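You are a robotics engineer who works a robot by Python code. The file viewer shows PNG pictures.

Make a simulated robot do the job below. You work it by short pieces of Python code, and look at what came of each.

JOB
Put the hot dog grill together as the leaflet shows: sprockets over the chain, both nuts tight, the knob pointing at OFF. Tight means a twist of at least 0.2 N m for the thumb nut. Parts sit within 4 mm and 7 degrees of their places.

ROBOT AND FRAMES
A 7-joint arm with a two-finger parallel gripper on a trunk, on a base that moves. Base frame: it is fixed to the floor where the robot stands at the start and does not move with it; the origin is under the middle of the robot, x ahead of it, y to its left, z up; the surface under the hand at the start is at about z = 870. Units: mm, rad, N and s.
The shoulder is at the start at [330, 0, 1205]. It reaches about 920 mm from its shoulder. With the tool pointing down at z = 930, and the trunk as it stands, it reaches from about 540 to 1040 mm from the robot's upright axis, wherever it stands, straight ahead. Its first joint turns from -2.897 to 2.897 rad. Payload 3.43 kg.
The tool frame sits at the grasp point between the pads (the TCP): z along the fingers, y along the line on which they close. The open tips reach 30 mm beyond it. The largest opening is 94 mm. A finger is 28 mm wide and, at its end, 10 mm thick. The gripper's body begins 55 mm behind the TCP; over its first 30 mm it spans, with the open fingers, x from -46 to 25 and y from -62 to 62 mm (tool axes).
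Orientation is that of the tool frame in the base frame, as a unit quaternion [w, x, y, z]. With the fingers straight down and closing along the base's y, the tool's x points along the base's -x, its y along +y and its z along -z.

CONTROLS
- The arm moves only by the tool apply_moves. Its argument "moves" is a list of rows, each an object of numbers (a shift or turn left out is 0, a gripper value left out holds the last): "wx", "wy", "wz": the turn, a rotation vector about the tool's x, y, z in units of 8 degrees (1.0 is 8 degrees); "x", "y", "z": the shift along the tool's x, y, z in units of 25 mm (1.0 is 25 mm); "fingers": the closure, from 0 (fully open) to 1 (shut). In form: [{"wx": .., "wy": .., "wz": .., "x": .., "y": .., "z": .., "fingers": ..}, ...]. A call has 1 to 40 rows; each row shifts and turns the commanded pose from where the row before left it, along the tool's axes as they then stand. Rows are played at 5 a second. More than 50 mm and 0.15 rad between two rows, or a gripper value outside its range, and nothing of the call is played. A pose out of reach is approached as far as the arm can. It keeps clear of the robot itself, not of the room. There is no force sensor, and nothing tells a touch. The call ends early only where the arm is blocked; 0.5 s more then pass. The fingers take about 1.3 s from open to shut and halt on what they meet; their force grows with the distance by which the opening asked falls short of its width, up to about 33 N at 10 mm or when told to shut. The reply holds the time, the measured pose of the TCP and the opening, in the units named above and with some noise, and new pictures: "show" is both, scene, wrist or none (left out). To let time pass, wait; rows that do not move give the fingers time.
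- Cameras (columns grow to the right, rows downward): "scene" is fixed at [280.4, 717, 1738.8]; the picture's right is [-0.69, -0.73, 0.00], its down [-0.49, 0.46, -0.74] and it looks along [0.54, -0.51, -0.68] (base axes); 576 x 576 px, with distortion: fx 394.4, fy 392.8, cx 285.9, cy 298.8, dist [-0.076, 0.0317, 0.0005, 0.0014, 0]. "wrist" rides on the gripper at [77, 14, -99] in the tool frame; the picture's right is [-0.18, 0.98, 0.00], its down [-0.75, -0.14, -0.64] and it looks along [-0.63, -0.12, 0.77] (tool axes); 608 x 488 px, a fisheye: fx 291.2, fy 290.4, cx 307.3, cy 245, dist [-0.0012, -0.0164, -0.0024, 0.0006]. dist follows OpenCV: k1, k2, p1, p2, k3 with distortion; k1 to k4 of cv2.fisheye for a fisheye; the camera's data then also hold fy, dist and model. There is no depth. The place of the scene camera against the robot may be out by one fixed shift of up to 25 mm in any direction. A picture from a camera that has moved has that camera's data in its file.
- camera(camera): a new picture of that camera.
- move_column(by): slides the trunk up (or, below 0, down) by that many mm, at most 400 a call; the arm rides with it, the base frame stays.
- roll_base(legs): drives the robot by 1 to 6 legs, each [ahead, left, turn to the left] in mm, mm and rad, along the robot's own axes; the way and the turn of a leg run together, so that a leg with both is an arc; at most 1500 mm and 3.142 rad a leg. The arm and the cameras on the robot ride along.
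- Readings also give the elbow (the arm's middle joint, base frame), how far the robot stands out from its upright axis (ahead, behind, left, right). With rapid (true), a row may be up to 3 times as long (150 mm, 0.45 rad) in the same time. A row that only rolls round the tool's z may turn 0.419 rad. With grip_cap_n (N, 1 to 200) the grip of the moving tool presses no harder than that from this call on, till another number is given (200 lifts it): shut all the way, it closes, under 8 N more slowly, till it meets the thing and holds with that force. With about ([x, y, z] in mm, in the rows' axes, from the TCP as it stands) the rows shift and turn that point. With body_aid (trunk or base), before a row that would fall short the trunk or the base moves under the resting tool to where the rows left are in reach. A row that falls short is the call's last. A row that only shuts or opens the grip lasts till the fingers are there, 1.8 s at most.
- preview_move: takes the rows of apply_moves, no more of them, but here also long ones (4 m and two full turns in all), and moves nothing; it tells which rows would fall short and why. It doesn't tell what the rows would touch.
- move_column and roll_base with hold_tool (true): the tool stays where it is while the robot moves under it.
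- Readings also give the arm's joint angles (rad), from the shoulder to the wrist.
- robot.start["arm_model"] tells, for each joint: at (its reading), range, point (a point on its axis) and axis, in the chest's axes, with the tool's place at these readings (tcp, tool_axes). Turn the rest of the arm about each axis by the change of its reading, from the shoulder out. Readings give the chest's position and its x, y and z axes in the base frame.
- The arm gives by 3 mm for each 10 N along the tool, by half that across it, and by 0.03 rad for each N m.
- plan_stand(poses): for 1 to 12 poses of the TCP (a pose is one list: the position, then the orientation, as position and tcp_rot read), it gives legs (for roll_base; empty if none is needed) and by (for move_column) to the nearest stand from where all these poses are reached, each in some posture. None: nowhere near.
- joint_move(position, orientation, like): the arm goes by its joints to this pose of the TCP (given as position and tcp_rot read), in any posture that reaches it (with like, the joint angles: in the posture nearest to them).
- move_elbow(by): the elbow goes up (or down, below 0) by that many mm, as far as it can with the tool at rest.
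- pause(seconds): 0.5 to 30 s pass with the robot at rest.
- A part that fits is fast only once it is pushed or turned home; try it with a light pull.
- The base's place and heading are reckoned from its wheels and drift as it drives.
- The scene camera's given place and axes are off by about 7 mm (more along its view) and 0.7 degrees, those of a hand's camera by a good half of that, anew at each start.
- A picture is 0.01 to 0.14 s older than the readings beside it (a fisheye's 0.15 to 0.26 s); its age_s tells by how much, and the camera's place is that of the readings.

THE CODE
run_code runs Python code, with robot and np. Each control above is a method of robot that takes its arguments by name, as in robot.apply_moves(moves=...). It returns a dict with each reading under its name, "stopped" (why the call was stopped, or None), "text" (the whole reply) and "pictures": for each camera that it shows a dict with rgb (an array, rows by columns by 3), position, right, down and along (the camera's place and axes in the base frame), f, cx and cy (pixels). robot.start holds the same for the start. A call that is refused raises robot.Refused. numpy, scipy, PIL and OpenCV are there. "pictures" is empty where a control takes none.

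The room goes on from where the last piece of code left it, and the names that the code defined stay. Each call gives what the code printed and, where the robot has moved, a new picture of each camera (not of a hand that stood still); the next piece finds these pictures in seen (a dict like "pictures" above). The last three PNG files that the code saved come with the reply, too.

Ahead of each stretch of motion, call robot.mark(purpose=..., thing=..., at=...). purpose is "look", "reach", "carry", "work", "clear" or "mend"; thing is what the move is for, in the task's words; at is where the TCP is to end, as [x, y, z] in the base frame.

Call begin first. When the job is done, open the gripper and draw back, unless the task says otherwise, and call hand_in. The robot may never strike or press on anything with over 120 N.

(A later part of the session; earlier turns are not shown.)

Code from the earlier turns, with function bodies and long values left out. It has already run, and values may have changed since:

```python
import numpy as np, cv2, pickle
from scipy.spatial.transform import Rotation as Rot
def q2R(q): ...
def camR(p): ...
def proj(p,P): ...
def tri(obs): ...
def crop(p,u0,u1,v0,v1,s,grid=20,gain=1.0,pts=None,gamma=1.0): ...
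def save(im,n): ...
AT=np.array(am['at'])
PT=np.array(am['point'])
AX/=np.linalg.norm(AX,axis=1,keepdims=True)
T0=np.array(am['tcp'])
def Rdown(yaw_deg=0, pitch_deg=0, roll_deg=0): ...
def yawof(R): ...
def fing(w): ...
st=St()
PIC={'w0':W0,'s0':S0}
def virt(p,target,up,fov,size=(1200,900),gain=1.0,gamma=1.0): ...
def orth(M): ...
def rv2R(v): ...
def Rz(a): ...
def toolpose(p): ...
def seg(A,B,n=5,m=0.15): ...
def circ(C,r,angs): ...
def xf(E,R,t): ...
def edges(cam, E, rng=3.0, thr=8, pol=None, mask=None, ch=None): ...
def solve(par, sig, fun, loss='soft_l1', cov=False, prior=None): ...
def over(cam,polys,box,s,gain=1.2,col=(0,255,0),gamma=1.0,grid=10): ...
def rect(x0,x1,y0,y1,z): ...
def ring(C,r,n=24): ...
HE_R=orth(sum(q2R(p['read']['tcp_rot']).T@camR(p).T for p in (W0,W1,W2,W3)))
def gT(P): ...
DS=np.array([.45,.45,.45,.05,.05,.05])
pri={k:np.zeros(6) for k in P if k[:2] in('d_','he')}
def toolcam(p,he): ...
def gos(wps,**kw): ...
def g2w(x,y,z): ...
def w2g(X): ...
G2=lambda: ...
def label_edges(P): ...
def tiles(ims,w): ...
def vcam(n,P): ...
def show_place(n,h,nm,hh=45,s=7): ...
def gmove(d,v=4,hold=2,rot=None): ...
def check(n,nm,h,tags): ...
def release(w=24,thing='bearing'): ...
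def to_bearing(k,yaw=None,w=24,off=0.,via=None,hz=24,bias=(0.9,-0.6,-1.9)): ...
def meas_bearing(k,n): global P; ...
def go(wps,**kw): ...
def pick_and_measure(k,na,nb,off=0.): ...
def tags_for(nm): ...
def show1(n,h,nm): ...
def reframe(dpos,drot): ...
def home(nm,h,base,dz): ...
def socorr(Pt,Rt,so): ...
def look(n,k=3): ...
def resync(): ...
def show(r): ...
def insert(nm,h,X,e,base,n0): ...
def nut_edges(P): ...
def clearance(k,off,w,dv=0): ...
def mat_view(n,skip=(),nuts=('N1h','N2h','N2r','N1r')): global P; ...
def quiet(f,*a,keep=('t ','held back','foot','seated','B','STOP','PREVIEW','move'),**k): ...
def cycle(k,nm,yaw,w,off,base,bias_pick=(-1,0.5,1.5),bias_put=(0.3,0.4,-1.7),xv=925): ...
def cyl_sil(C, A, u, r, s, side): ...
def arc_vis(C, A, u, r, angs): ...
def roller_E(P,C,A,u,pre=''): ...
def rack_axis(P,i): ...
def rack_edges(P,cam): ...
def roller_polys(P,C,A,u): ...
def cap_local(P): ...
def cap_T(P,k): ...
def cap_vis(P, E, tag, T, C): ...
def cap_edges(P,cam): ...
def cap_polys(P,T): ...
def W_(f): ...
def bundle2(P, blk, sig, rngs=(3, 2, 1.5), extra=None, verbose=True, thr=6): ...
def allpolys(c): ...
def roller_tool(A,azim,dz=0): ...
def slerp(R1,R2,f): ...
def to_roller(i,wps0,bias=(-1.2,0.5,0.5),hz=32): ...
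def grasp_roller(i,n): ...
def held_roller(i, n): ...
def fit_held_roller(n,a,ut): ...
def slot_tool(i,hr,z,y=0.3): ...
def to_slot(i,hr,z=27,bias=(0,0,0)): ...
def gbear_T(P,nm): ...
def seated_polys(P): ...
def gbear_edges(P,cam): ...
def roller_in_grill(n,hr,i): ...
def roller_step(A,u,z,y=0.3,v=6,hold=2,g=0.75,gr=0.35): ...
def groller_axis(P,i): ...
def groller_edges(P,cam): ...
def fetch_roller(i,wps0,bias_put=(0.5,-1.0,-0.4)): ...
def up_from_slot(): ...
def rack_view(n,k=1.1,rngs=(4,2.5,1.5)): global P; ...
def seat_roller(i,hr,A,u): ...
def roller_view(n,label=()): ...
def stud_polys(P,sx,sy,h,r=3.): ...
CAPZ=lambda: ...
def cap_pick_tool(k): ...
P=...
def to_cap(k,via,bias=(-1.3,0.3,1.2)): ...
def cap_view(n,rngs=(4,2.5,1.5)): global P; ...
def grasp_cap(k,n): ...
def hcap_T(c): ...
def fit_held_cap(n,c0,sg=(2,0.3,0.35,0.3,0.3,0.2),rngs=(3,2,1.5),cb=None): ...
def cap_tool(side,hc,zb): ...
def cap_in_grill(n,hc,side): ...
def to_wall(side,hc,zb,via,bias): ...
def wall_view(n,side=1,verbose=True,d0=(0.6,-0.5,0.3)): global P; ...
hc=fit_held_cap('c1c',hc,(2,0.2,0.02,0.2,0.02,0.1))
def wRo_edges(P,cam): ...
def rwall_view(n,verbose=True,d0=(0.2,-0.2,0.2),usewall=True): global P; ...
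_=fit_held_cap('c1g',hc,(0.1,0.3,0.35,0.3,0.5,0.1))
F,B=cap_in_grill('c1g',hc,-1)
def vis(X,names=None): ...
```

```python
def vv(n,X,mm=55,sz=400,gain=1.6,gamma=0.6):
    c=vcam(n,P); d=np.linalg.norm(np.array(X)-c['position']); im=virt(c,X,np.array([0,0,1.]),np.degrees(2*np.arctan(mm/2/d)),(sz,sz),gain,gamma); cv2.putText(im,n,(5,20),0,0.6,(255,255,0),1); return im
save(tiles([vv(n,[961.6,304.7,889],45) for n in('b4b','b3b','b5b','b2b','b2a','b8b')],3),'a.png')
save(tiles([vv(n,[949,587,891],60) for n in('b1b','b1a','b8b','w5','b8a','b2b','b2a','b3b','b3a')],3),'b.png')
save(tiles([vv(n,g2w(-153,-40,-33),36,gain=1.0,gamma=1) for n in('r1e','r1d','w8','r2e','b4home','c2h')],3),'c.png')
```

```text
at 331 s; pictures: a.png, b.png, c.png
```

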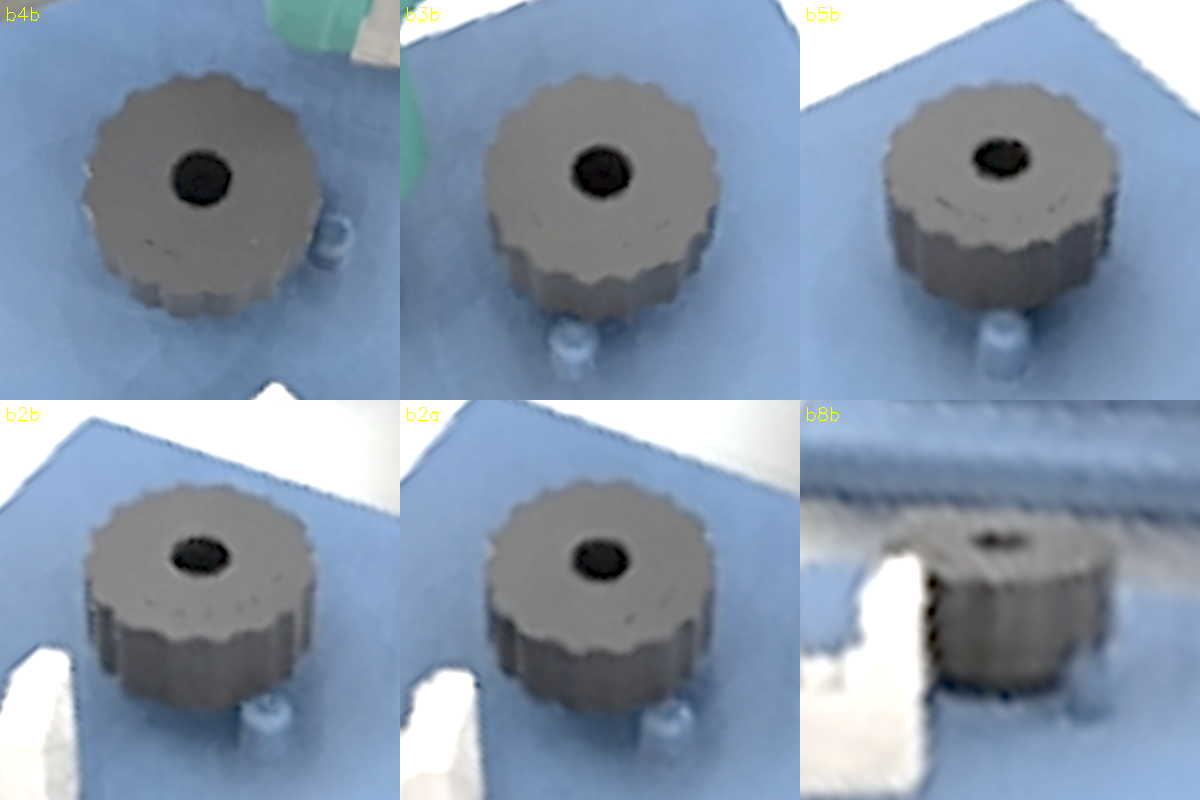

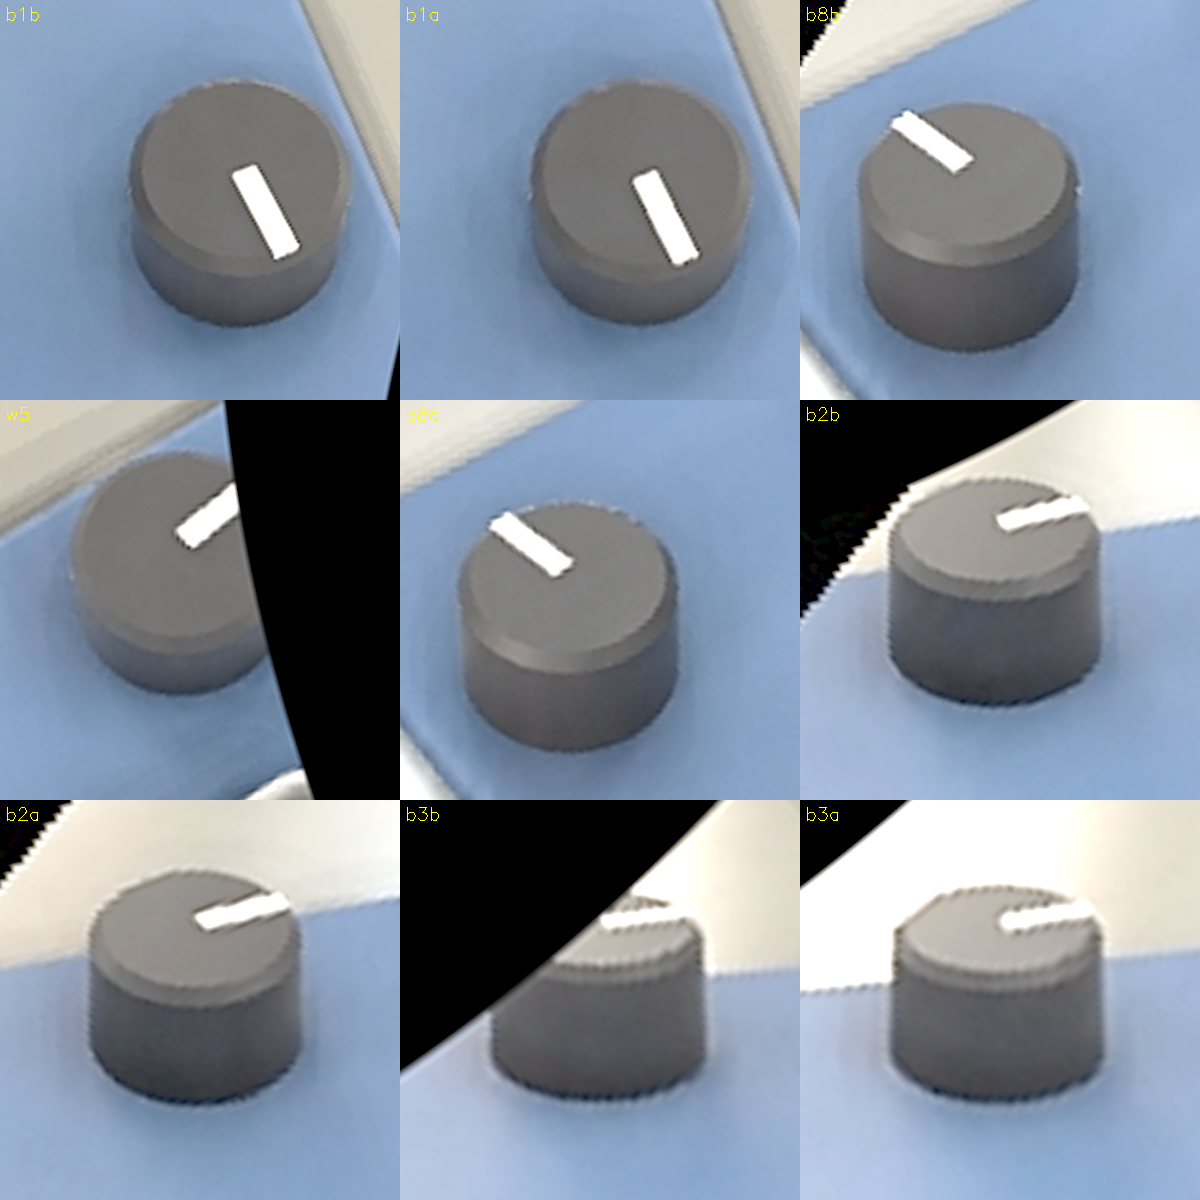

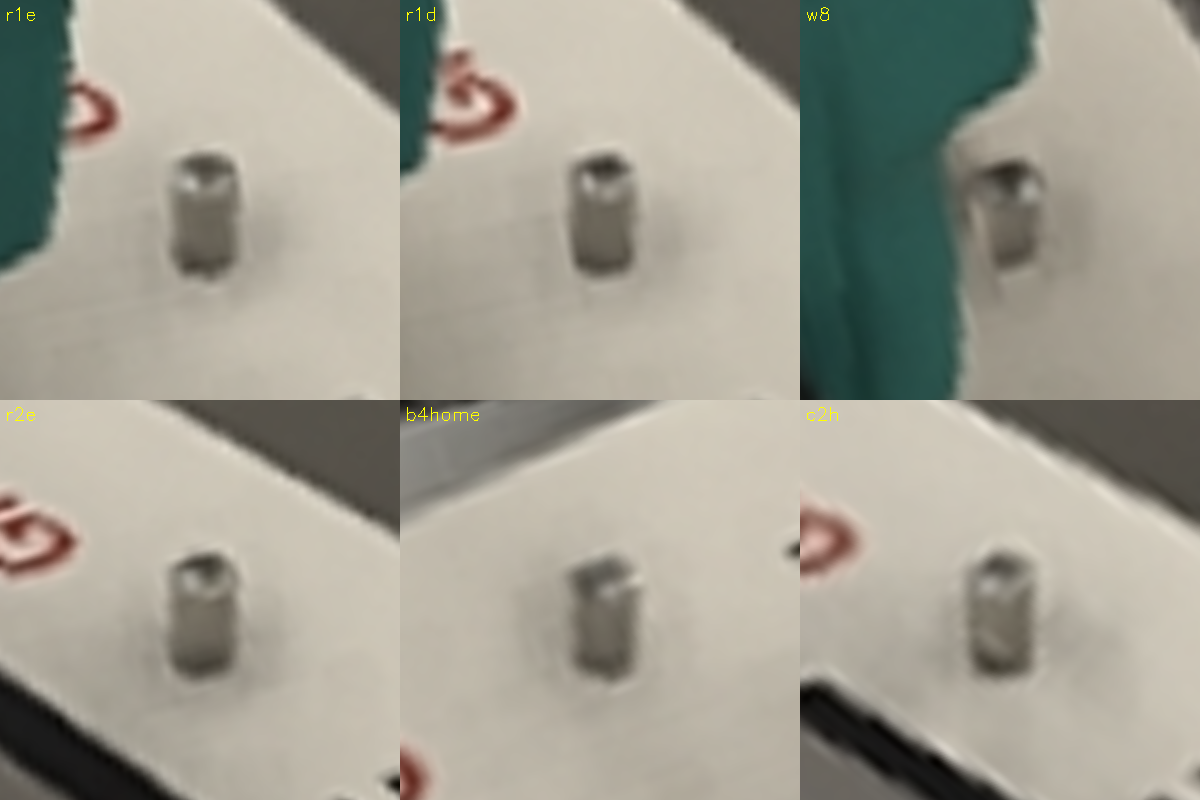

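```python
def ov(n,X,polys,h=36,s=6,gain=1.6,gamma=0.6):
    c=vcam(n,P); u,v=np.round(proj(c,X)); im=over(c,polys,(u-h,u+h,v-h,v+h),s,gain,(255,0,0),gamma,None); cv2.putText(im,n,(5,20),0,0.6,(255,255,0),1); return im
x,y=P['N2']; pol=[ring([x,y,P['nz']],13),ring([x,y,885.7],13),ring([x,y,880],9),ring([x,y,P['nz']],3.3)]
save(tiles([ov(n,[x,y,889],pol,h,216/h) for n,h in(('b3b',36),('b5b',30),('b2b',30),('b2a',27),('b8b',18),('b6a',36))],3),'a.png')
# knob
P['kn']=np.array([953.,583.]); P['kz']=902.; P['kr']=16.5; P['kt']=14.5; P['kp']=8.; P['kb']=880.1; P['pw']=2.; P['p0']=1.; P['p1']=14.5; P['pz']=0.5
def knob_local(P,C):
    # C: camera in the knob's frame (origin = centre of the top, x along the pointer)
    E=[];tag=[]
    def add(e,n): E.append(e); tag.extend([n]*len(e))
    H=P['kz']-P['kb']; u=np.array([0,0,1.])
    for s in(1,-1): add(cyl_sil(C,np.zeros(3),u,P['kr'],np.linspace(-H+3,-5,5),s),'side')
    add(arc_vis(C,np.array([0,0,-H]),u,P['kr'],np.linspace(-65,65,11)),'bot')
    add(arc_vis(C,np.array([0,0,0.]),u,P['kt'],np.linspace(-60,60,9)),'rim')
    add(arc_vis(C,np.array([0,0,0.]),u,P['kt'],180+np.linspace(-30,30,5)),'far')
    r=rect(P['p0'],P['p1'],-P['pw'],P['pw'],P['pz'])
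    for j in range(4): add(seg(r[j],r[j+1],6 if j%2==0 else 1,0.2 if j%2==0 else 0.5),'ptr')
    return np.vstack(E),np.array(tag)
def knob_T(P): return Rz(P['kp']),np.r_[P['kn'],P['kz']]
def knob_edges(P,cam):
    R,t=knob_T(P); E,tag=knob_local(P,(cam['position']-t)@R); return xf(E,R,t),tag
def knob_polys(P,T):
    H=P['kz']-P['kb']; return [xf(l,*T) for l in (ring([0,0,0],P['kt']),ring([0,0,-2],P['kr']),ring([0,0,-H],P['kr']),rect(P['p0'],P['p1'],-P['pw'],P['pw'],P['pz']))]
obs=[]
def white(n,X,h=30):
    c=vcam(n,P); u,v=np.round(proj(c,X)).astype(int); a=c['rgb'][max(v-h,0):v+h,u-h:u+h].min(2).astype(float)
    m=(a>0.75*a[h//2:-h//2,h//2:-h//2].max()).astype(np.uint8); k,lab,stt,cen=cv2.connectedComponentsWithStats(m)
    i=1+np.argmin(np.linalg.norm(cen[1:]+[u-h,max(v-h,0)]-[u,v],axis=1)); return c,cen[i]+[u-h,max(v-h,0)]
X,res=tri([white(n,[958,588,902],20) for n in('b1b','b1a','b8b','b8a','b2b','b2a')]); print(X,res)
P['kn']=X[:2]-7.7*np.array([np.cos(0.14),np.sin(0.14)]); P['kz']=X[2]-0.5
save(tiles([ov(n,np.r_[P['kn'],892],knob_polys(P,knob_T(P)),h,216/h) for n,h in(('b1b',48),('b1a',43.2),('b8b',43.2),('b8a',36),('b2b',36),('b2a',36))],3),'b.png')
```

```text
[957.29 593.59 900.89] [[-0.4, 0.3], [-0.7, 0.9], [0.2, -0.6], [0.2, -0.4], [-0.2, 0.1], [-0.4, -0.0]]
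Traceback (most recent call last):
  File "code113", line 31, in <module>
    save(tiles([ov(n,np.r_[P['kn'],892],knob_polys(P,knob_T(P)),h,216/h) for n,h in(('b1b',48),('b1a',43.2),('b8b',43.2),('b8a',36),('b2b',36),('b2a',36))],3),'b.png')
         ~~~~~^^^^^^^^^^^^^^^^^^^^^^^^^^^^^^^^^^^^^^^^^^^^^^^^^^^^^^^^^^^^^^^^^^^^^^^^^^^^^^^^^^^^^^^^^^^^^^^^^^^^^^^^^^^^^^^^^^^^^^^^^^^^^^^^^^^^^^^^^^^^^^^^
  File "code32", line 78, in tiles
    return np.vstack([np.hstack(ims[i:i+w]) for i in range(0,len(ims),w)])
                      ~~~~~~~~~^^^^^^^^^^^^
ValueError: all the input array dimensions except for the concatenation axis must match exactly, but along dimension 0, the array at index 0 has size 432 and the array at index 2 has size 431
at 331 s; pictures: a.png
```

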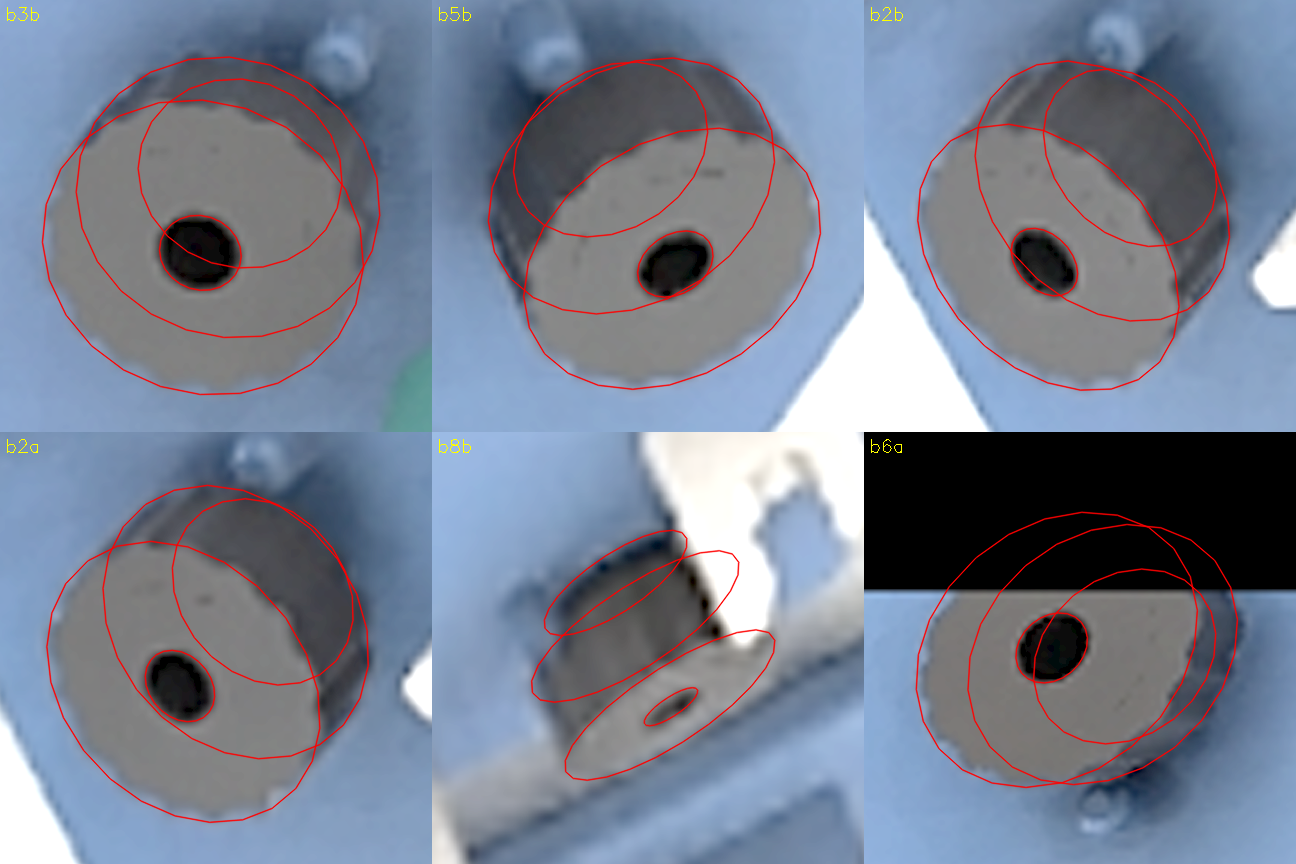

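```python
def ov(n,X,polys,h=36,sz=430,gain=1.6,gamma=0.6):
    c=vcam(n,P) if isinstance(n,str) else n; u,v=np.round(proj(c,X)); im=over(c,polys,(u-h,u+h,v-h,v+h),(sz+2)/2/h,gain,(255,0,0),gamma,None)[:sz,:sz].copy()
    if isinstance(n,str): cv2.putText(im,n,(5,20),0,0.6,(255,255,0),1)
    return im
KV=('b1b','b1a','b8b','b8a','b2b','b2a')
P,sd=bundle2(P,[(knob_edges,n,['side','bot','ptr'],0.4,None) for n in KV],{'kn':3,'kz':2,'kr':1,'kp':10,'kb':1,'pw':1,'p0':2,'p1':2},(3,2,1.5))
P,sd=bundle2(P,[(knob_edges,n,['rim'],0.4,None) for n in KV],{'kt':1},(2,1.5),thr=2)
print({k:np.round(P[k],2) for k in('kn','kz','kr','kt','kp','kb','pw','p0','p1')})
save(tiles([ov(n,np.r_[P['kn'],892],knob_polys(P,knob_T(P)),h) for n,h in(('b1b',48),('b1a',43),('b8b',43),('b8a',36),('b2b',36),('b2a',36))],3),'b.png')
```

```text
knob_edges b1b 30 med 0.19 {'side': 0.6}
knob_edges b1a 31 med 0.26 {'side': 0.6}
knob_edges b8b 34 med 0.22 {}
knob_edges b8a 34 med 0.14 {}
knob_edges b2b 17 med 0.28 {'side': 0.7}
knob_edges b2a 32 med 0.18 {}
knob_edges b1b 7 med 0.23 {}
knob_edges b1a 7 med 0.20 {}
knob_edges b8b 7 med 0.35 {}
knob_edges b8a 8 med 0.34 {}
knob_edges b2b 4 med 0.05 {}
knob_edges b2a 8 med 0.25 {}
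{'kn': array([949.85, 592.53]), 'kz': np.float64(900.64), 'kr': np.float64(16.65), 'kt': np.float64(13.96), 'kp': np.float64(8.09), 'kb': np.float64(879.13), 'pw': np.float64(1.81), 'p0': np.float64(0.96), 'p1': np.float64(14.82)}
at 331 s; pictures: b.png
```

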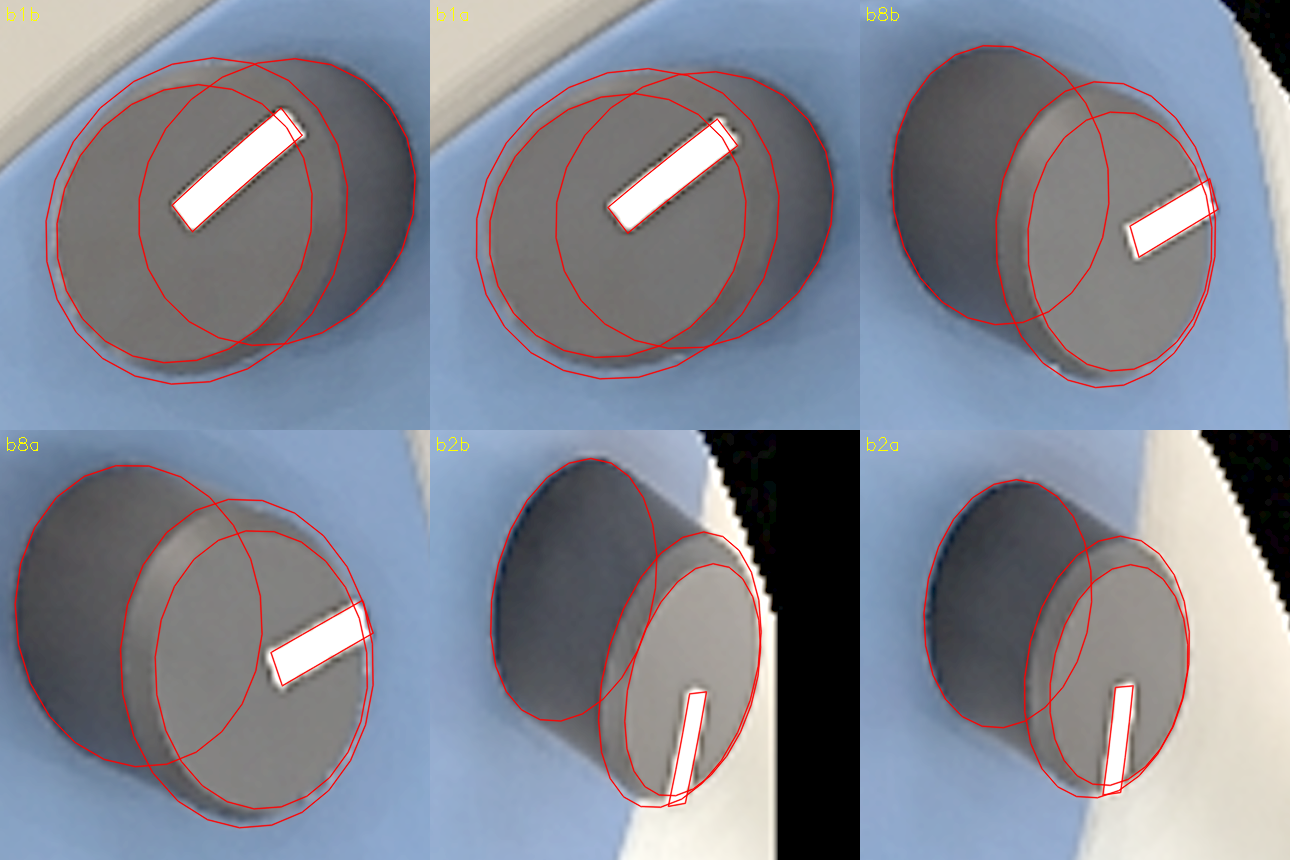

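```python
NZ=914.5
def nut_tool(k,yaw): return np.r_[P[k],NZ],Rdown(yaw)
tgt,R=nut_tool('N1',-42); p0=st.p.copy(); w=fing(38); R0=st.R.copy(); y0=yawof(st.R); print(y0)
Ry=lambda f:Rdown(-163+f*(121))
b=np.array([-0.3,0.3,0.5]); t2=tgt-b
wps=[(p0+[0,0,14],R0,None,16),(p0+[-2,8,40],R0,None,30),(np.array([897,-560,1080.]),Ry(0.1),w),(np.array([880,-340,1072.]),Ry(0.32),w),(np.array([868,-200,1035.]),Ry(0.5),w),(np.array([848,-50,992.]),Ry(0.66),w),(np.array([790,170,975.]),Ry(0.88),w),(t2+[10,-22,52],R,w),(t2+[0,0,32],R,w,22),(t2+[0,0,22],R,w,12)]
robot.mark(purpose='reach',thing='thumb nut',at=tgt.round().tolist())
gos(wps,hold=2)
look('n1a')
c=vcam('n1a',P); x,y=P['N1']; pol=[ring([x,y,P['nz']],13),ring([x,y,885.7],13),ring([x,y,P['nz']],3.3)]
save(ov('n1a',[x,y,890],pol,60,900),'a.png')
```

```text
-162.7031048647382
t 337.7 pos [729.0, 300.3, 936.7] grip 38.6 q7 -0.414 elb [891.8, 11.4, 1177.8] 
n1a tool [724.08 296.3  936.74] off [-7.74 -3.77  0.74] rot off [  0.22  -0.11 -15.62]
at 338 s; pictures: scene, wrist, a.png
```

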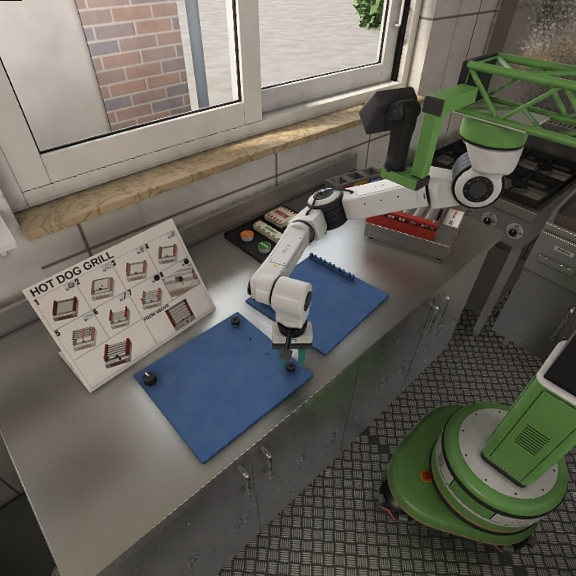

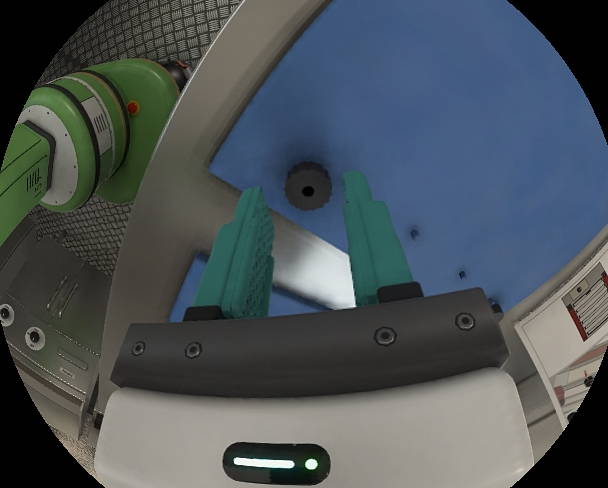

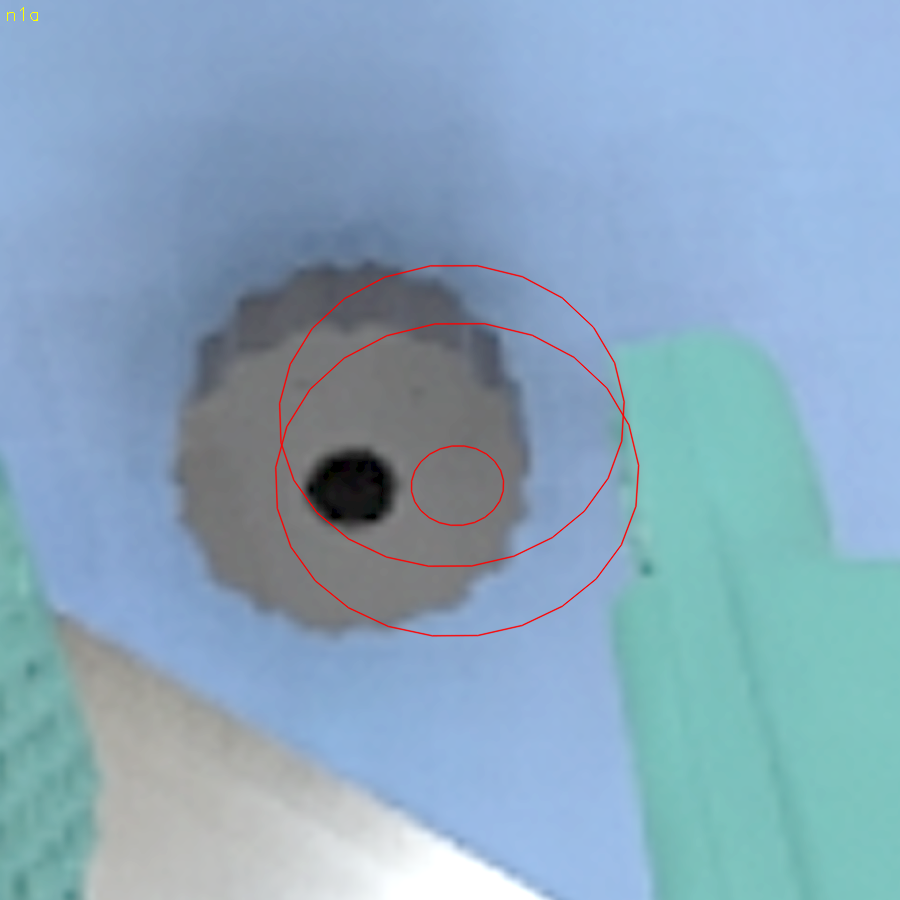

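```python
s=open('lib2.py').read(); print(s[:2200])
t=PIC['n1a']['read']; print(yawof(q2R(t['tcp_rot'])), yawof(orth(camR(PIC['n1a']).T)@HE_R.T))
```

```text
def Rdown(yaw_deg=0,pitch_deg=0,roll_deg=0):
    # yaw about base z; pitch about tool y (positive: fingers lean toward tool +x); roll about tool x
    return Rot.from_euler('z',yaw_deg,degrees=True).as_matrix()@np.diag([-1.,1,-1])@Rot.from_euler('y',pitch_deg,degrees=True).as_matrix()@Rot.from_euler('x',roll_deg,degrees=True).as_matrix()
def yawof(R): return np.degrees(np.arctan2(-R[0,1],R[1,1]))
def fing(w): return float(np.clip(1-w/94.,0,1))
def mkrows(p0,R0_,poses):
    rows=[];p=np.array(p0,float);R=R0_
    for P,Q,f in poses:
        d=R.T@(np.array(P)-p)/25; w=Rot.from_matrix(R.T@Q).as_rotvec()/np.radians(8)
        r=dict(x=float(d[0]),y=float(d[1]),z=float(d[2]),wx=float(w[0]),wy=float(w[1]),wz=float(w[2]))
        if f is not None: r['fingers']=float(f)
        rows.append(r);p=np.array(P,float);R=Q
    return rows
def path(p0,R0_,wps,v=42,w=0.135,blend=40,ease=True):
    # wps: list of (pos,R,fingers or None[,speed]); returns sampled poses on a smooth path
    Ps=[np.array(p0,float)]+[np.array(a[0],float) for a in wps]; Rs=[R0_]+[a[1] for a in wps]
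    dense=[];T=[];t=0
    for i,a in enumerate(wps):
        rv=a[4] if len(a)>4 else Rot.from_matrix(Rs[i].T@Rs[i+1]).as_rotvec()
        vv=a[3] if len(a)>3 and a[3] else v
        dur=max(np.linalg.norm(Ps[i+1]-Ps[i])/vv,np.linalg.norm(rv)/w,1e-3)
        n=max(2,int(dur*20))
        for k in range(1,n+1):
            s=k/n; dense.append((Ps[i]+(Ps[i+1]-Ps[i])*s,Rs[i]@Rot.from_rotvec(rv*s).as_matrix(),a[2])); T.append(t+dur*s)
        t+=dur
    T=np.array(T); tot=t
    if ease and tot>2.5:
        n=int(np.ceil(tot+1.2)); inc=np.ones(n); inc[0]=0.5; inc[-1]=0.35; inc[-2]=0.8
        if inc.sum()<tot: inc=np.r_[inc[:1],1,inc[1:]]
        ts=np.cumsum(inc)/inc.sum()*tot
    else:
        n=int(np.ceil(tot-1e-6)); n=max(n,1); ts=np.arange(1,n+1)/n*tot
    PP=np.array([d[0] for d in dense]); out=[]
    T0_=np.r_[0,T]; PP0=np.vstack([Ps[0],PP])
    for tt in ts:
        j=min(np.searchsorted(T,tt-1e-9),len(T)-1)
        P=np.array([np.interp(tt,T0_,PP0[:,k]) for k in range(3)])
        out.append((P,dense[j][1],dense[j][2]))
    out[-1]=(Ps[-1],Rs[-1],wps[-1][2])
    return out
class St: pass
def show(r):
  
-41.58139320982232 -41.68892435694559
at 338 s; pictures: none, as the robot has not moved
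```

```python
print(robot.start['arm_model'].keys() if isinstance(robot.start['arm_model'],dict) else robot.start['arm_model'])
import types
used=set()
for k,v in list(globals().items()):
    if isinstance(v,types.FunctionType):
        def walk(co):
            s=set(co.co_names)
            for c_ in co.co_consts:
                if isinstance(c_,types.CodeType): s|=walk(c_)
            return s
        used|={n for n in walk(v.__code__) if n in globals() and not isinstance(globals()[n],(types.FunctionType,types.ModuleType,type))}
print(sorted(used))
```

```text
dict_keys(['at', 'range', 'point', 'axis', 'slides', 'tcp', 'tool_axes'])
['AT', 'AX', 'BK', 'CAPOFF', 'CDONE', 'DONE', 'DS', 'FILLED', 'FP', 'HE_R', 'HE_t', 'LOG', 'MAN', 'NS', 'NZ', 'P', 'PIC', 'PITCH', 'PLACED', 'PT', 'R', 'R0', 'RD', 'RDONE', 'Rm', 'T', 'T0', 'TL', 'TT', 'W2', 'it', 'obs', 'p', 'pk', 'pri', 'r', 'robot', 'st', 'x']
at 338 s; pictures: none, as the robot has not moved
```

```python
am=robot.start['arm_model']; print(am['tool_axes'],am['tcp'],T0)
R0=np.array(am['tool_axes'],float).T
for n in('c1h','c2c','b4b'):
    a=toolpose(PIC[n]); b=PIC[n]['tp']; print(np.abs(a[0]-b[0]).max(),np.abs(a[1]-b[1]).max())
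_FK=dict(PT=np.array(PT).copy(),AX=np.array(AX).copy(),AT=np.array(AT).copy(),T0=np.array(T0).copy(),R0=R0.copy())
def fk(q,full=False,K=_FK):
    R=np.eye(3);t=np.zeros(3);pts=[]
    for i in range(7):
        pts.append(R@K['PT'][i]+t)
        Ri=Rot.from_rotvec(K['AX'][i]*(q[i]-K['AT'][i])).as_matrix()
        t=R@(K['PT'][i]-Ri@K['PT'][i])+t; R=R@Ri
    if full: return R@K['T0']+t,R@K['R0'],np.array(pts)
    return R@K['T0']+t,R@K['R0']
p=PIC['n1a']; p['tp']=toolpose(p); Pt,Rt=vcam('n1a',P)['tool']; p['off']=Pt-st.p; print(Pt,p['off'],yawof(Rt))
def nut_local(C):
    # origin = centre of the nut's top face, z up
    E=[];tag=[]
    def add(e,n): E.append(e); tag.extend([n]*len(e))
    u=np.array([0,0,1.])
    add(circ([0,0,0],P['nh'],np.arange(0,360,20)),'hole')
    add(arc_vis(C,np.zeros(3),u,P['nr'],180+np.linspace(-85,85,35)),'far')
    add(arc_vis(C,np.array([0,0,-10.]),u,P['nr'],np.linspace(-60,60,21)),'bot')
    return np.vstack(E),np.array(tag)
def nut_polys(T): return [xf(l,*T) for l in (ring([0,0,0],13),ring([0,0,-10],13),ring([0,0,0],3.3))]
def fit_nut_tool(n,x0,sg=(3,3,0.02),tags=('hole','far'),rngs=(4,2.5,1.5),verbose=True,tilt=(0,0)):
    # place of the nut's top centre in the tool frame
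    cam=toolcam(PIC[n],P['he']); Rn=rv2R([tilt[0],tilt[1],0])@np.diag([1.,-1,-1]); X={'c':np.array(x0,float)}
    for rg in rngs:
        E0,tag=nut_local((cam['position']-X['c'])@Rn); m,nn,ok=edges(cam,xf(E0,Rn,X['c']),rg,3,mask=PIC[n]['mask']); ok&=np.isin(tag,tags)
        sig=np.where(tag[ok]=='hole',0.3,0.7)
        fun=lambda X:((proj(cam,xf(E0[ok,:3],Rn,X['c']))-m[ok])*nn[ok]).sum(1)/sig
        X,s_=solve(X,{'c':np.array(sg,float)},fun,'cauchy',True,{'c':np.array(x0,float)})
    r=fun(X)*sig
    if verbose: print('nut in tool',X['c'].round(2),s_['c'].round(2),{str(t):(int((tag[ok]==t).sum()),round(float(np.median(r[tag[ok]==t])),2)) for t in np.unique(tag[ok])})
    return X['c']
x0=Rt.T@(np.r_[P['N1'],P['nz']]-Pt); print(x0)
cn=fit_nut_tool('n1a',x0); print(Rt@cn+Pt); cn2=fit_nut_tool('n1a',x0,(3,3,3),('hole','far','bot')); print(Rt@cn2+Pt)
save(ov(toolcam(PIC['n1a'],P['he']),cn,nut_polys((np.diag([1.,-1,-1]),cn)),50,800),'a.png')
```

```text
[[-1.0, -0.0003, -0.0003], [-0.0003, 1.0, 0.0005], [0.0003, 0.0005, -1.0]] [310.2, 136.8, 55.4] [310.2 136.8  55.4]
0.0 0.0
0.0 0.0
0.0 0.0
[730.29 299.87 936.78] [-1.53 -0.2   0.78] -41.858458181233
[-0.59  1.01 41.17]
nut in tool [ 0.55  0.87 41.17] [0.06 0.05 0.02] {'far': (35, 0.19), 'hole': (18, 0.01)}
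[730.57 301.03 895.61]
nut in tool [ 1.24  0.99 40.1 ] [0.33 0.08 0.58] {'bot': (21, -0.42), 'far': (35, 0.23), 'hole': (18, 0.08)}
[730.13 301.58 896.68]
at 338 s; pictures: a.png
```

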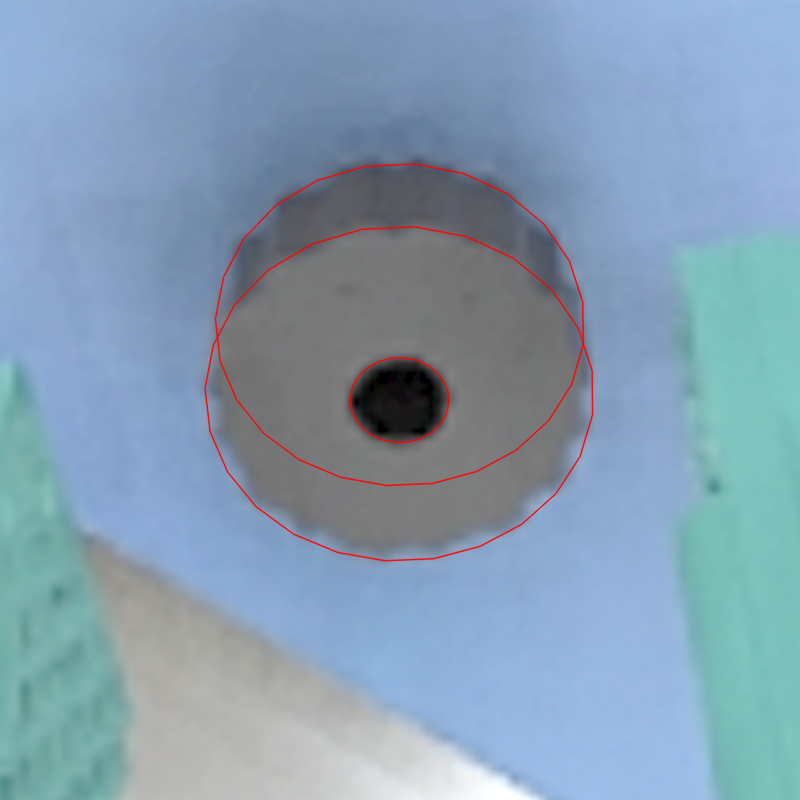

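```python
d=Rt@np.array([0.75,0.85,0]); d[2]=NZ-Pt[2]+0.2; p0=st.p.copy()
gos([(p0+[d[0],d[1],d[2]*0.4],st.R,None),(p0+d,st.R,None,6)],v=9,ease=False)
go([(st.p,st.R,1.0)])
look('n1b'); zr=PIC['n1b']['tp'][0][2]-P['nz']; print('z by readings',zr)
hn=fit_nut_tool('n1b',[0,0,zr]); _=fit_nut_tool('n1b',[0,0,zr],(3,3,3),('hole','far','bot'))
save(ov(toolcam(PIC['n1b'],P['he']),hn,nut_polys((np.diag([1.,-1,-1]),hn)),55,900),'a.png')
```

```text
t 338.8 pos [729.1, 300.5, 915.0] grip 38.6 q7 -0.436 elb [887.2, 10.0, 1162.0] 
t 339.8 pos [729.2, 300.6, 914.7] grip 24.2 q7 -0.438 elb [887.2, 10.0, 1162.0] 
n1b tool [730.78 300.76 914.47] off [-1.04 -0.45  0.54] rot off [ 0.13 -0.14  0.2 ]
z by readings 18.854168743534274
nut in tool [ 0.14 -0.04 18.85] [0.06 0.06 0.02] {'far': (17, 0.3), 'hole': (18, -0.05)}
nut in tool [ 1.92  0.31 16.37] [0.37 0.1  0.55] {'bot': (18, -0.45), 'far': (17, 0.68), 'hole': (18, 0.01)}
at 340 s; pictures: scene, wrist, a.png
```

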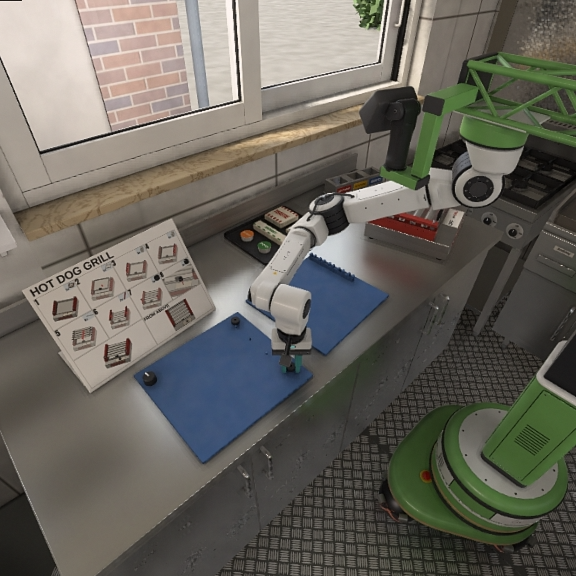

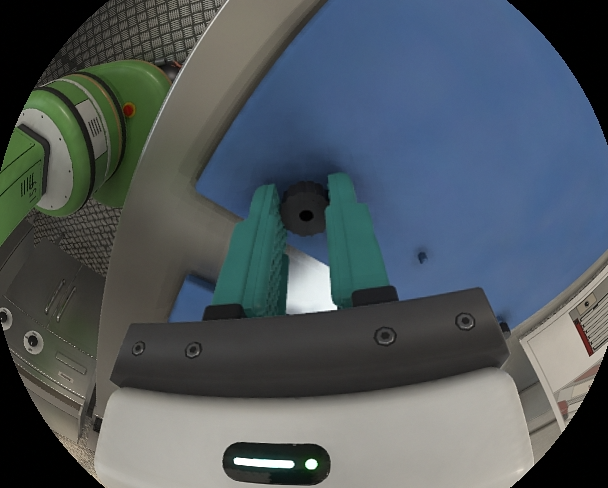

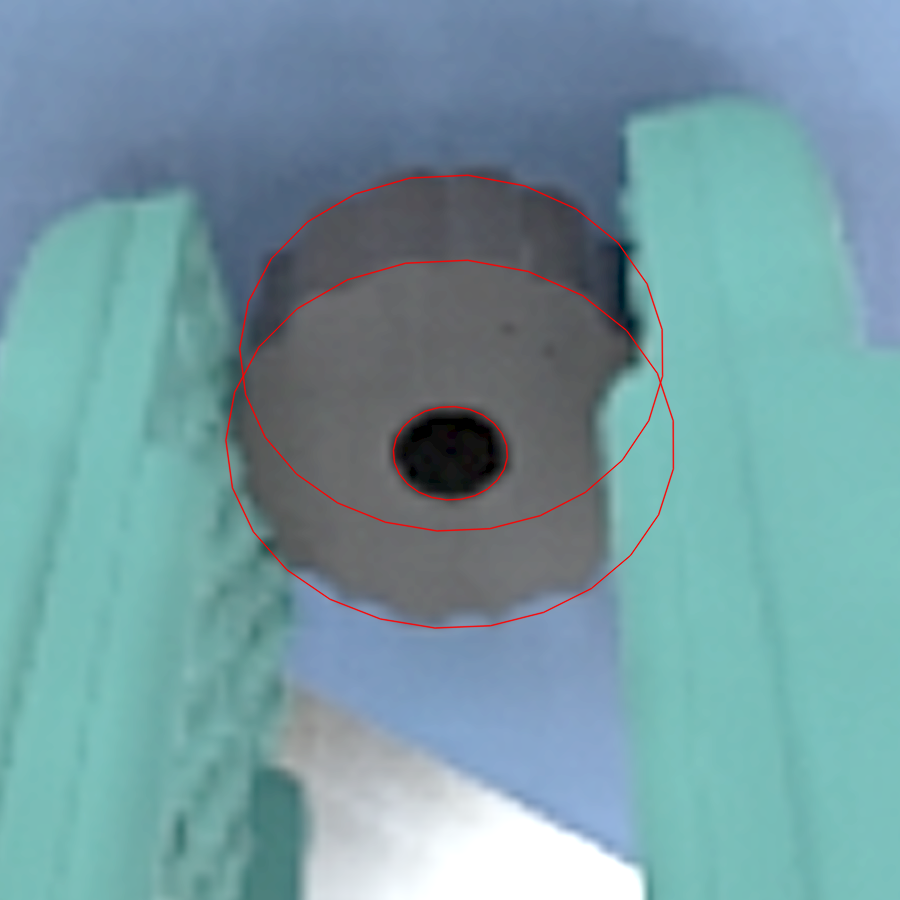

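```python
print(am['range'])
hn=np.array([0.4,0,18.5]); NH=15.9
def stud_tool(side,yaw,zb,hn,off=(0,0)):
    R=Rdown(yaw); return g2w(-108+off[0],side*P['hy']+off[1],zb+NH)-R@hn,R
tgt,R=stud_tool(-1,-48,60,hn); p0=st.p.copy(); Ra=st.R.copy(); t2=tgt-np.array([0,-0.8,0.3])
robot.mark(purpose='carry',thing='thumb nut',at=stud_tool(-1,-48,33,hn)[0].round().tolist())
wps=[(p0+[0,0,14],Ra,None,14),(p0+[10,-20,48],Ra,None,30),(np.array([790,170,978.]),Ra,None),(np.array([848,-50,996.]),Ra,None),(np.array([868,-200,1045.]),Ra,None),(np.array([872,-340,1088.]),slerp(Ra,R,0.3),None),(np.array([868,-560,1098.]),R,None),(t2+[1,14,12],R,None),(t2,R,None,12)]
gos(wps,hold=2)
look('n1c'); hn2=fit_nut_tool('n1c',hn)
c=vcam('n1c',P); Pt,Rt=c['tool']
pol=cap_polys(P,(gT(P)[0],g2w(0,-P['hy'],12.3+P['ct'])))+[xf(ring([-108,-P['hy'],z],3),*gT(P)) for z in(21.7,32.5)]+[xf(rect(P['lx0'],P['lx1'],P['ly0'],P['ly1'],P['lz']),*gT(P))]
save(over(c,pol,(150,450,50,300),4.4,1.2),'a.png')
```

```text
[[-2.86234, 2.86234], [-1.15192, 2.16421], [-2.56563, 2.56563], [0.03491, 2.56563], [-2.86234, 2.86234], [-2.00713, 2.00713], [-3.00197, 3.00197]]
t 346.2 pos [863.3, -688.1, 1079.4] grip 24.2 q7 -2.798 elb [563.7, -558.4, 1320.1] 
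n1c tool [ 861.51 -687.62 1078.64] off [ 0.53  0.43 -0.28] rot off [0.08 0.06 0.23]
nut in tool [ 0.35 -0.04 18.5 ] [0.06 0.06 0.02] {'far': (16, 0.51), 'hole': (18, -0.01)}
at 346 s; pictures: scene, wrist, a.png
```

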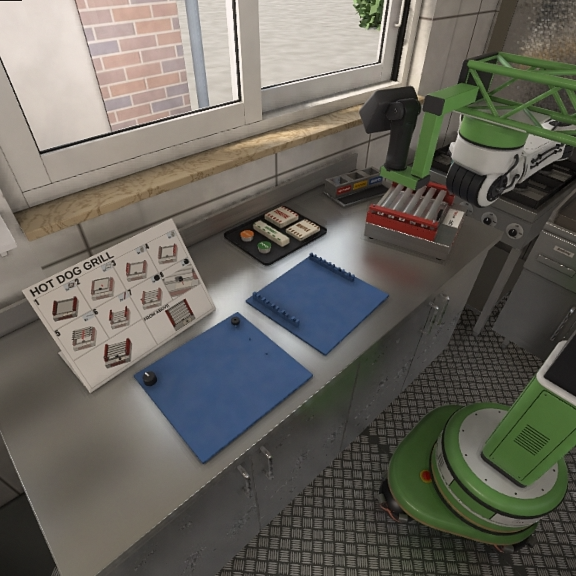

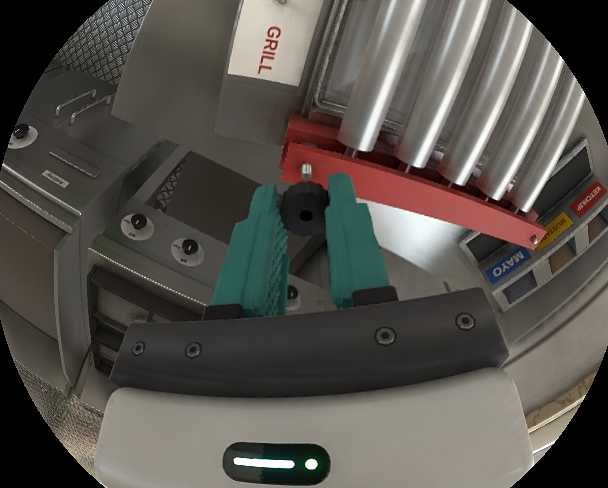

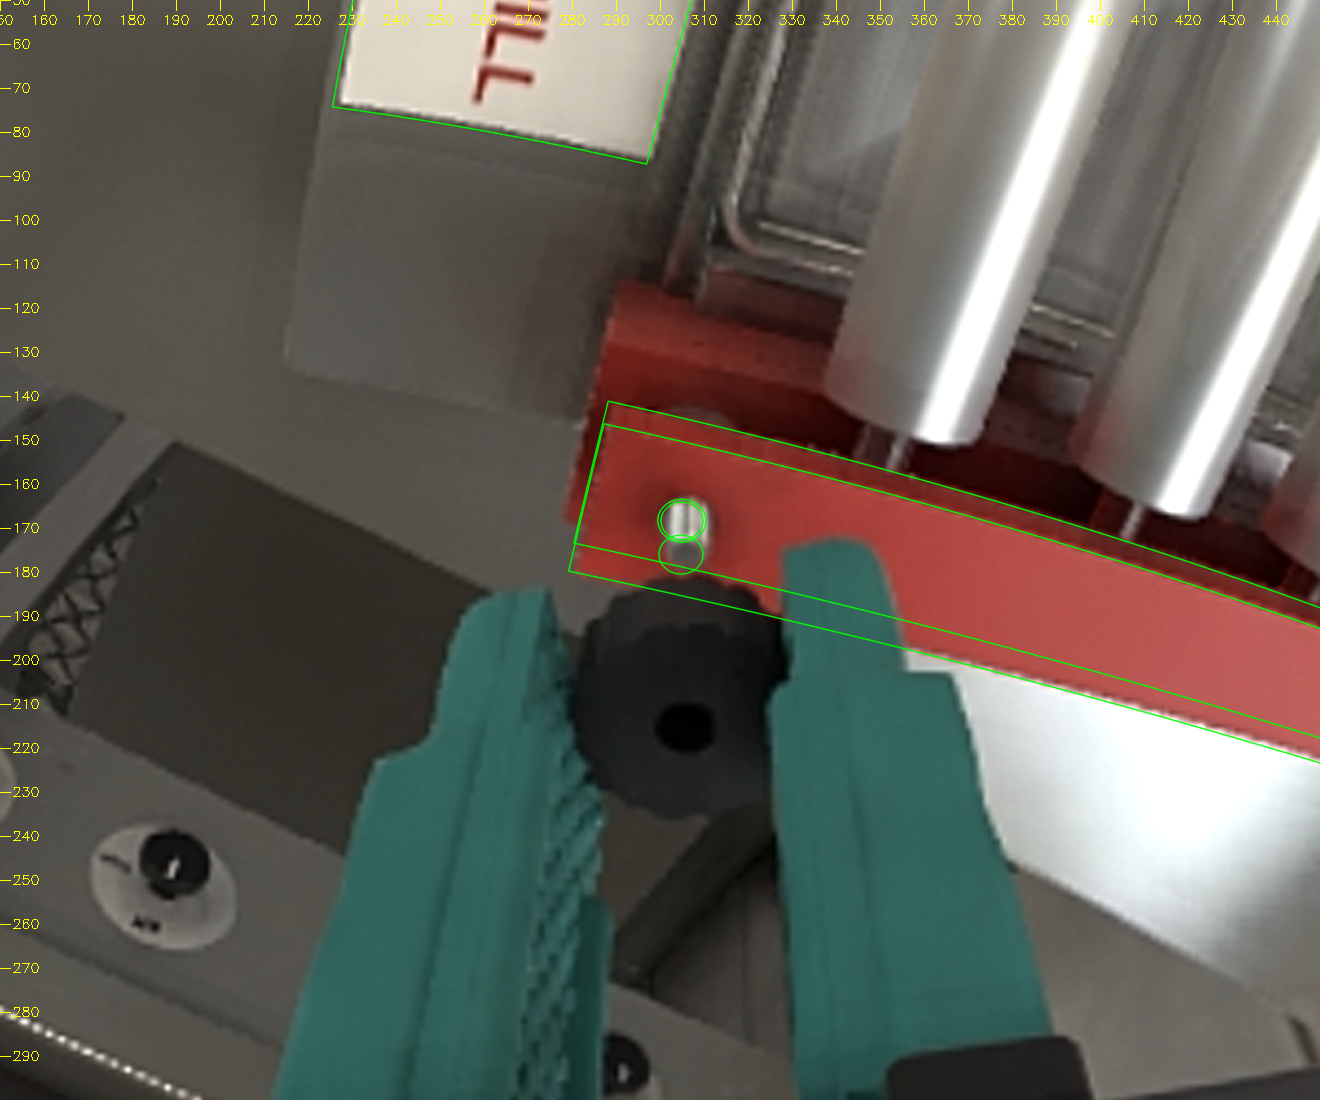

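```python
P['kR']=np.array([0,0,0,21.9]); P['kL']=np.array([0,0,0,21.9]); pri['kR']=P['kR'].copy(); pri['kL']=P['kL'].copy(); P['sh']=33.7
def scap_T(P,side):
    k=P['kL' if side>0 else 'kR']; R,t=gT(P); return R@Rz(np.degrees((k[2]-k[1])/216)),R@np.array([k[0],side*P['hy']+(k[1]+k[2])/2,k[3]])+t
def mk_scap(side):
    def scap_edges(P,cam):
        T=scap_T(P,side); E0,t0=cap_local(P); c=(cam['position']-T[1])@T[0]; tg=[]
        for t in t0:
            ok=(t=='sidep' and c[1]<P['cb'])or(t=='sidem' and c[1]>-P['cb'])or(t=='endm' and c[0]>-P['ca'])
            tg.append(t if ok else 'x')
        return xf(E0,*T),np.array(tg)
    return scap_edges
def mk_stud(side):
    def stud_edges(P,cam):
        R,t=gT(P); A=R@np.array([-108,side*P['hy'],0])+t; u=np.array([0,0,1.]); C=cam['position']
        E=[cyl_sil(C,A,u,3.,np.linspace(24,31,4),s) for s in(1,-1)]+[arc_vis(C,A+u*21.9,u,3.,np.linspace(-50,50,5))]
        return np.vstack(E),np.array(['sil']*8+['foot']*5)
    return stud_edges
SC={1:mk_scap(1),-1:mk_scap(-1)}; SE={1:mk_stud(1),-1:mk_stud(-1)}
def nut_in_grill(n,hn,side):
    Pt,Rt=vcam(n,P)['tool']; F=w2g(Pt+Rt@(hn+[0,0,NH]))-[-108,side*P['hy'],0]; print('nut bottom centre off the stud',F.round(2)); return F
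n='n1c'; pri['d_'+n]=np.zeros(6); P['d_'+n]=np.zeros(6); DSG=DS*np.array([1.8,1.8,1.8,2,2,2])
blk=[(W_(label_edges),n,['lr','lf','lb'],0.5,None),(groller_edges,n,(lambda t:t[1:] in('body',) and t[0] in '123'),0.7,None)]
P,sd=bundle2(P,blk,{'d_'+n:DSG},(3,2,1.5)); print(P['d_'+n],sd); nut_in_grill(n,hn,-1)
P,sd=bundle2(P,blk+[(SC[-1],n,['sidem','endm'],0.5,None)],{'d_'+n:DSG,'kR':np.array([0.4,0.4,0.4,0.3])},(3,2,1.5)); print(P['d_'+n],P['kR']); nut_in_grill(n,hn,-1)
c=vcam(n,P); pol=cap_polys(P,scap_T(P,-1))[:2]+[xf(ring([-108,-P['hy'],z],3),*gT(P)) for z in(21.9,32.5)]+[xf(ring([108,-P['hy'],z],3),*gT(P)) for z in(21.9,27)]
save(np.hstack([ov(n,g2w(-108,-144,27),pol,18,650,1.2,1),ov(n,g2w(-108,-144,27),[],18,650,1.2,1)]),'a.png')
save(np.hstack([ov(n,g2w(108,-144,24),pol,25,650,1.2,1),ov(n,g2w(108,-144,24),[],25,650,1.2,1)]),'b.png')
```

```text
<lambda> n1c 23 med 0.09 {}
groller_edges n1c 48 med 0.49 {'2body': 0.9}
[-0.34 -0.96  0.57 -0.03  0.03  0.05] {'d_n1c': array([0.23, 0.26, 0.25, 0.09, 0.09, 0.08])}
nut bottom centre off the stud [ 0.21  0.24 60.  ]
<lambda> n1c 23 med 0.10 {}
groller_edges n1c 48 med 0.49 {'2body': 0.9}
scap_edges n1c 19 med 0.13 {}
[-0.38 -0.94  0.52 -0.04  0.01  0.04] [ 0.   -0.52  0.13 22.02]
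nut bottom centre off the stud [ 0.19  0.27 59.94]
at 346 s; pictures: a.png, b.png
```

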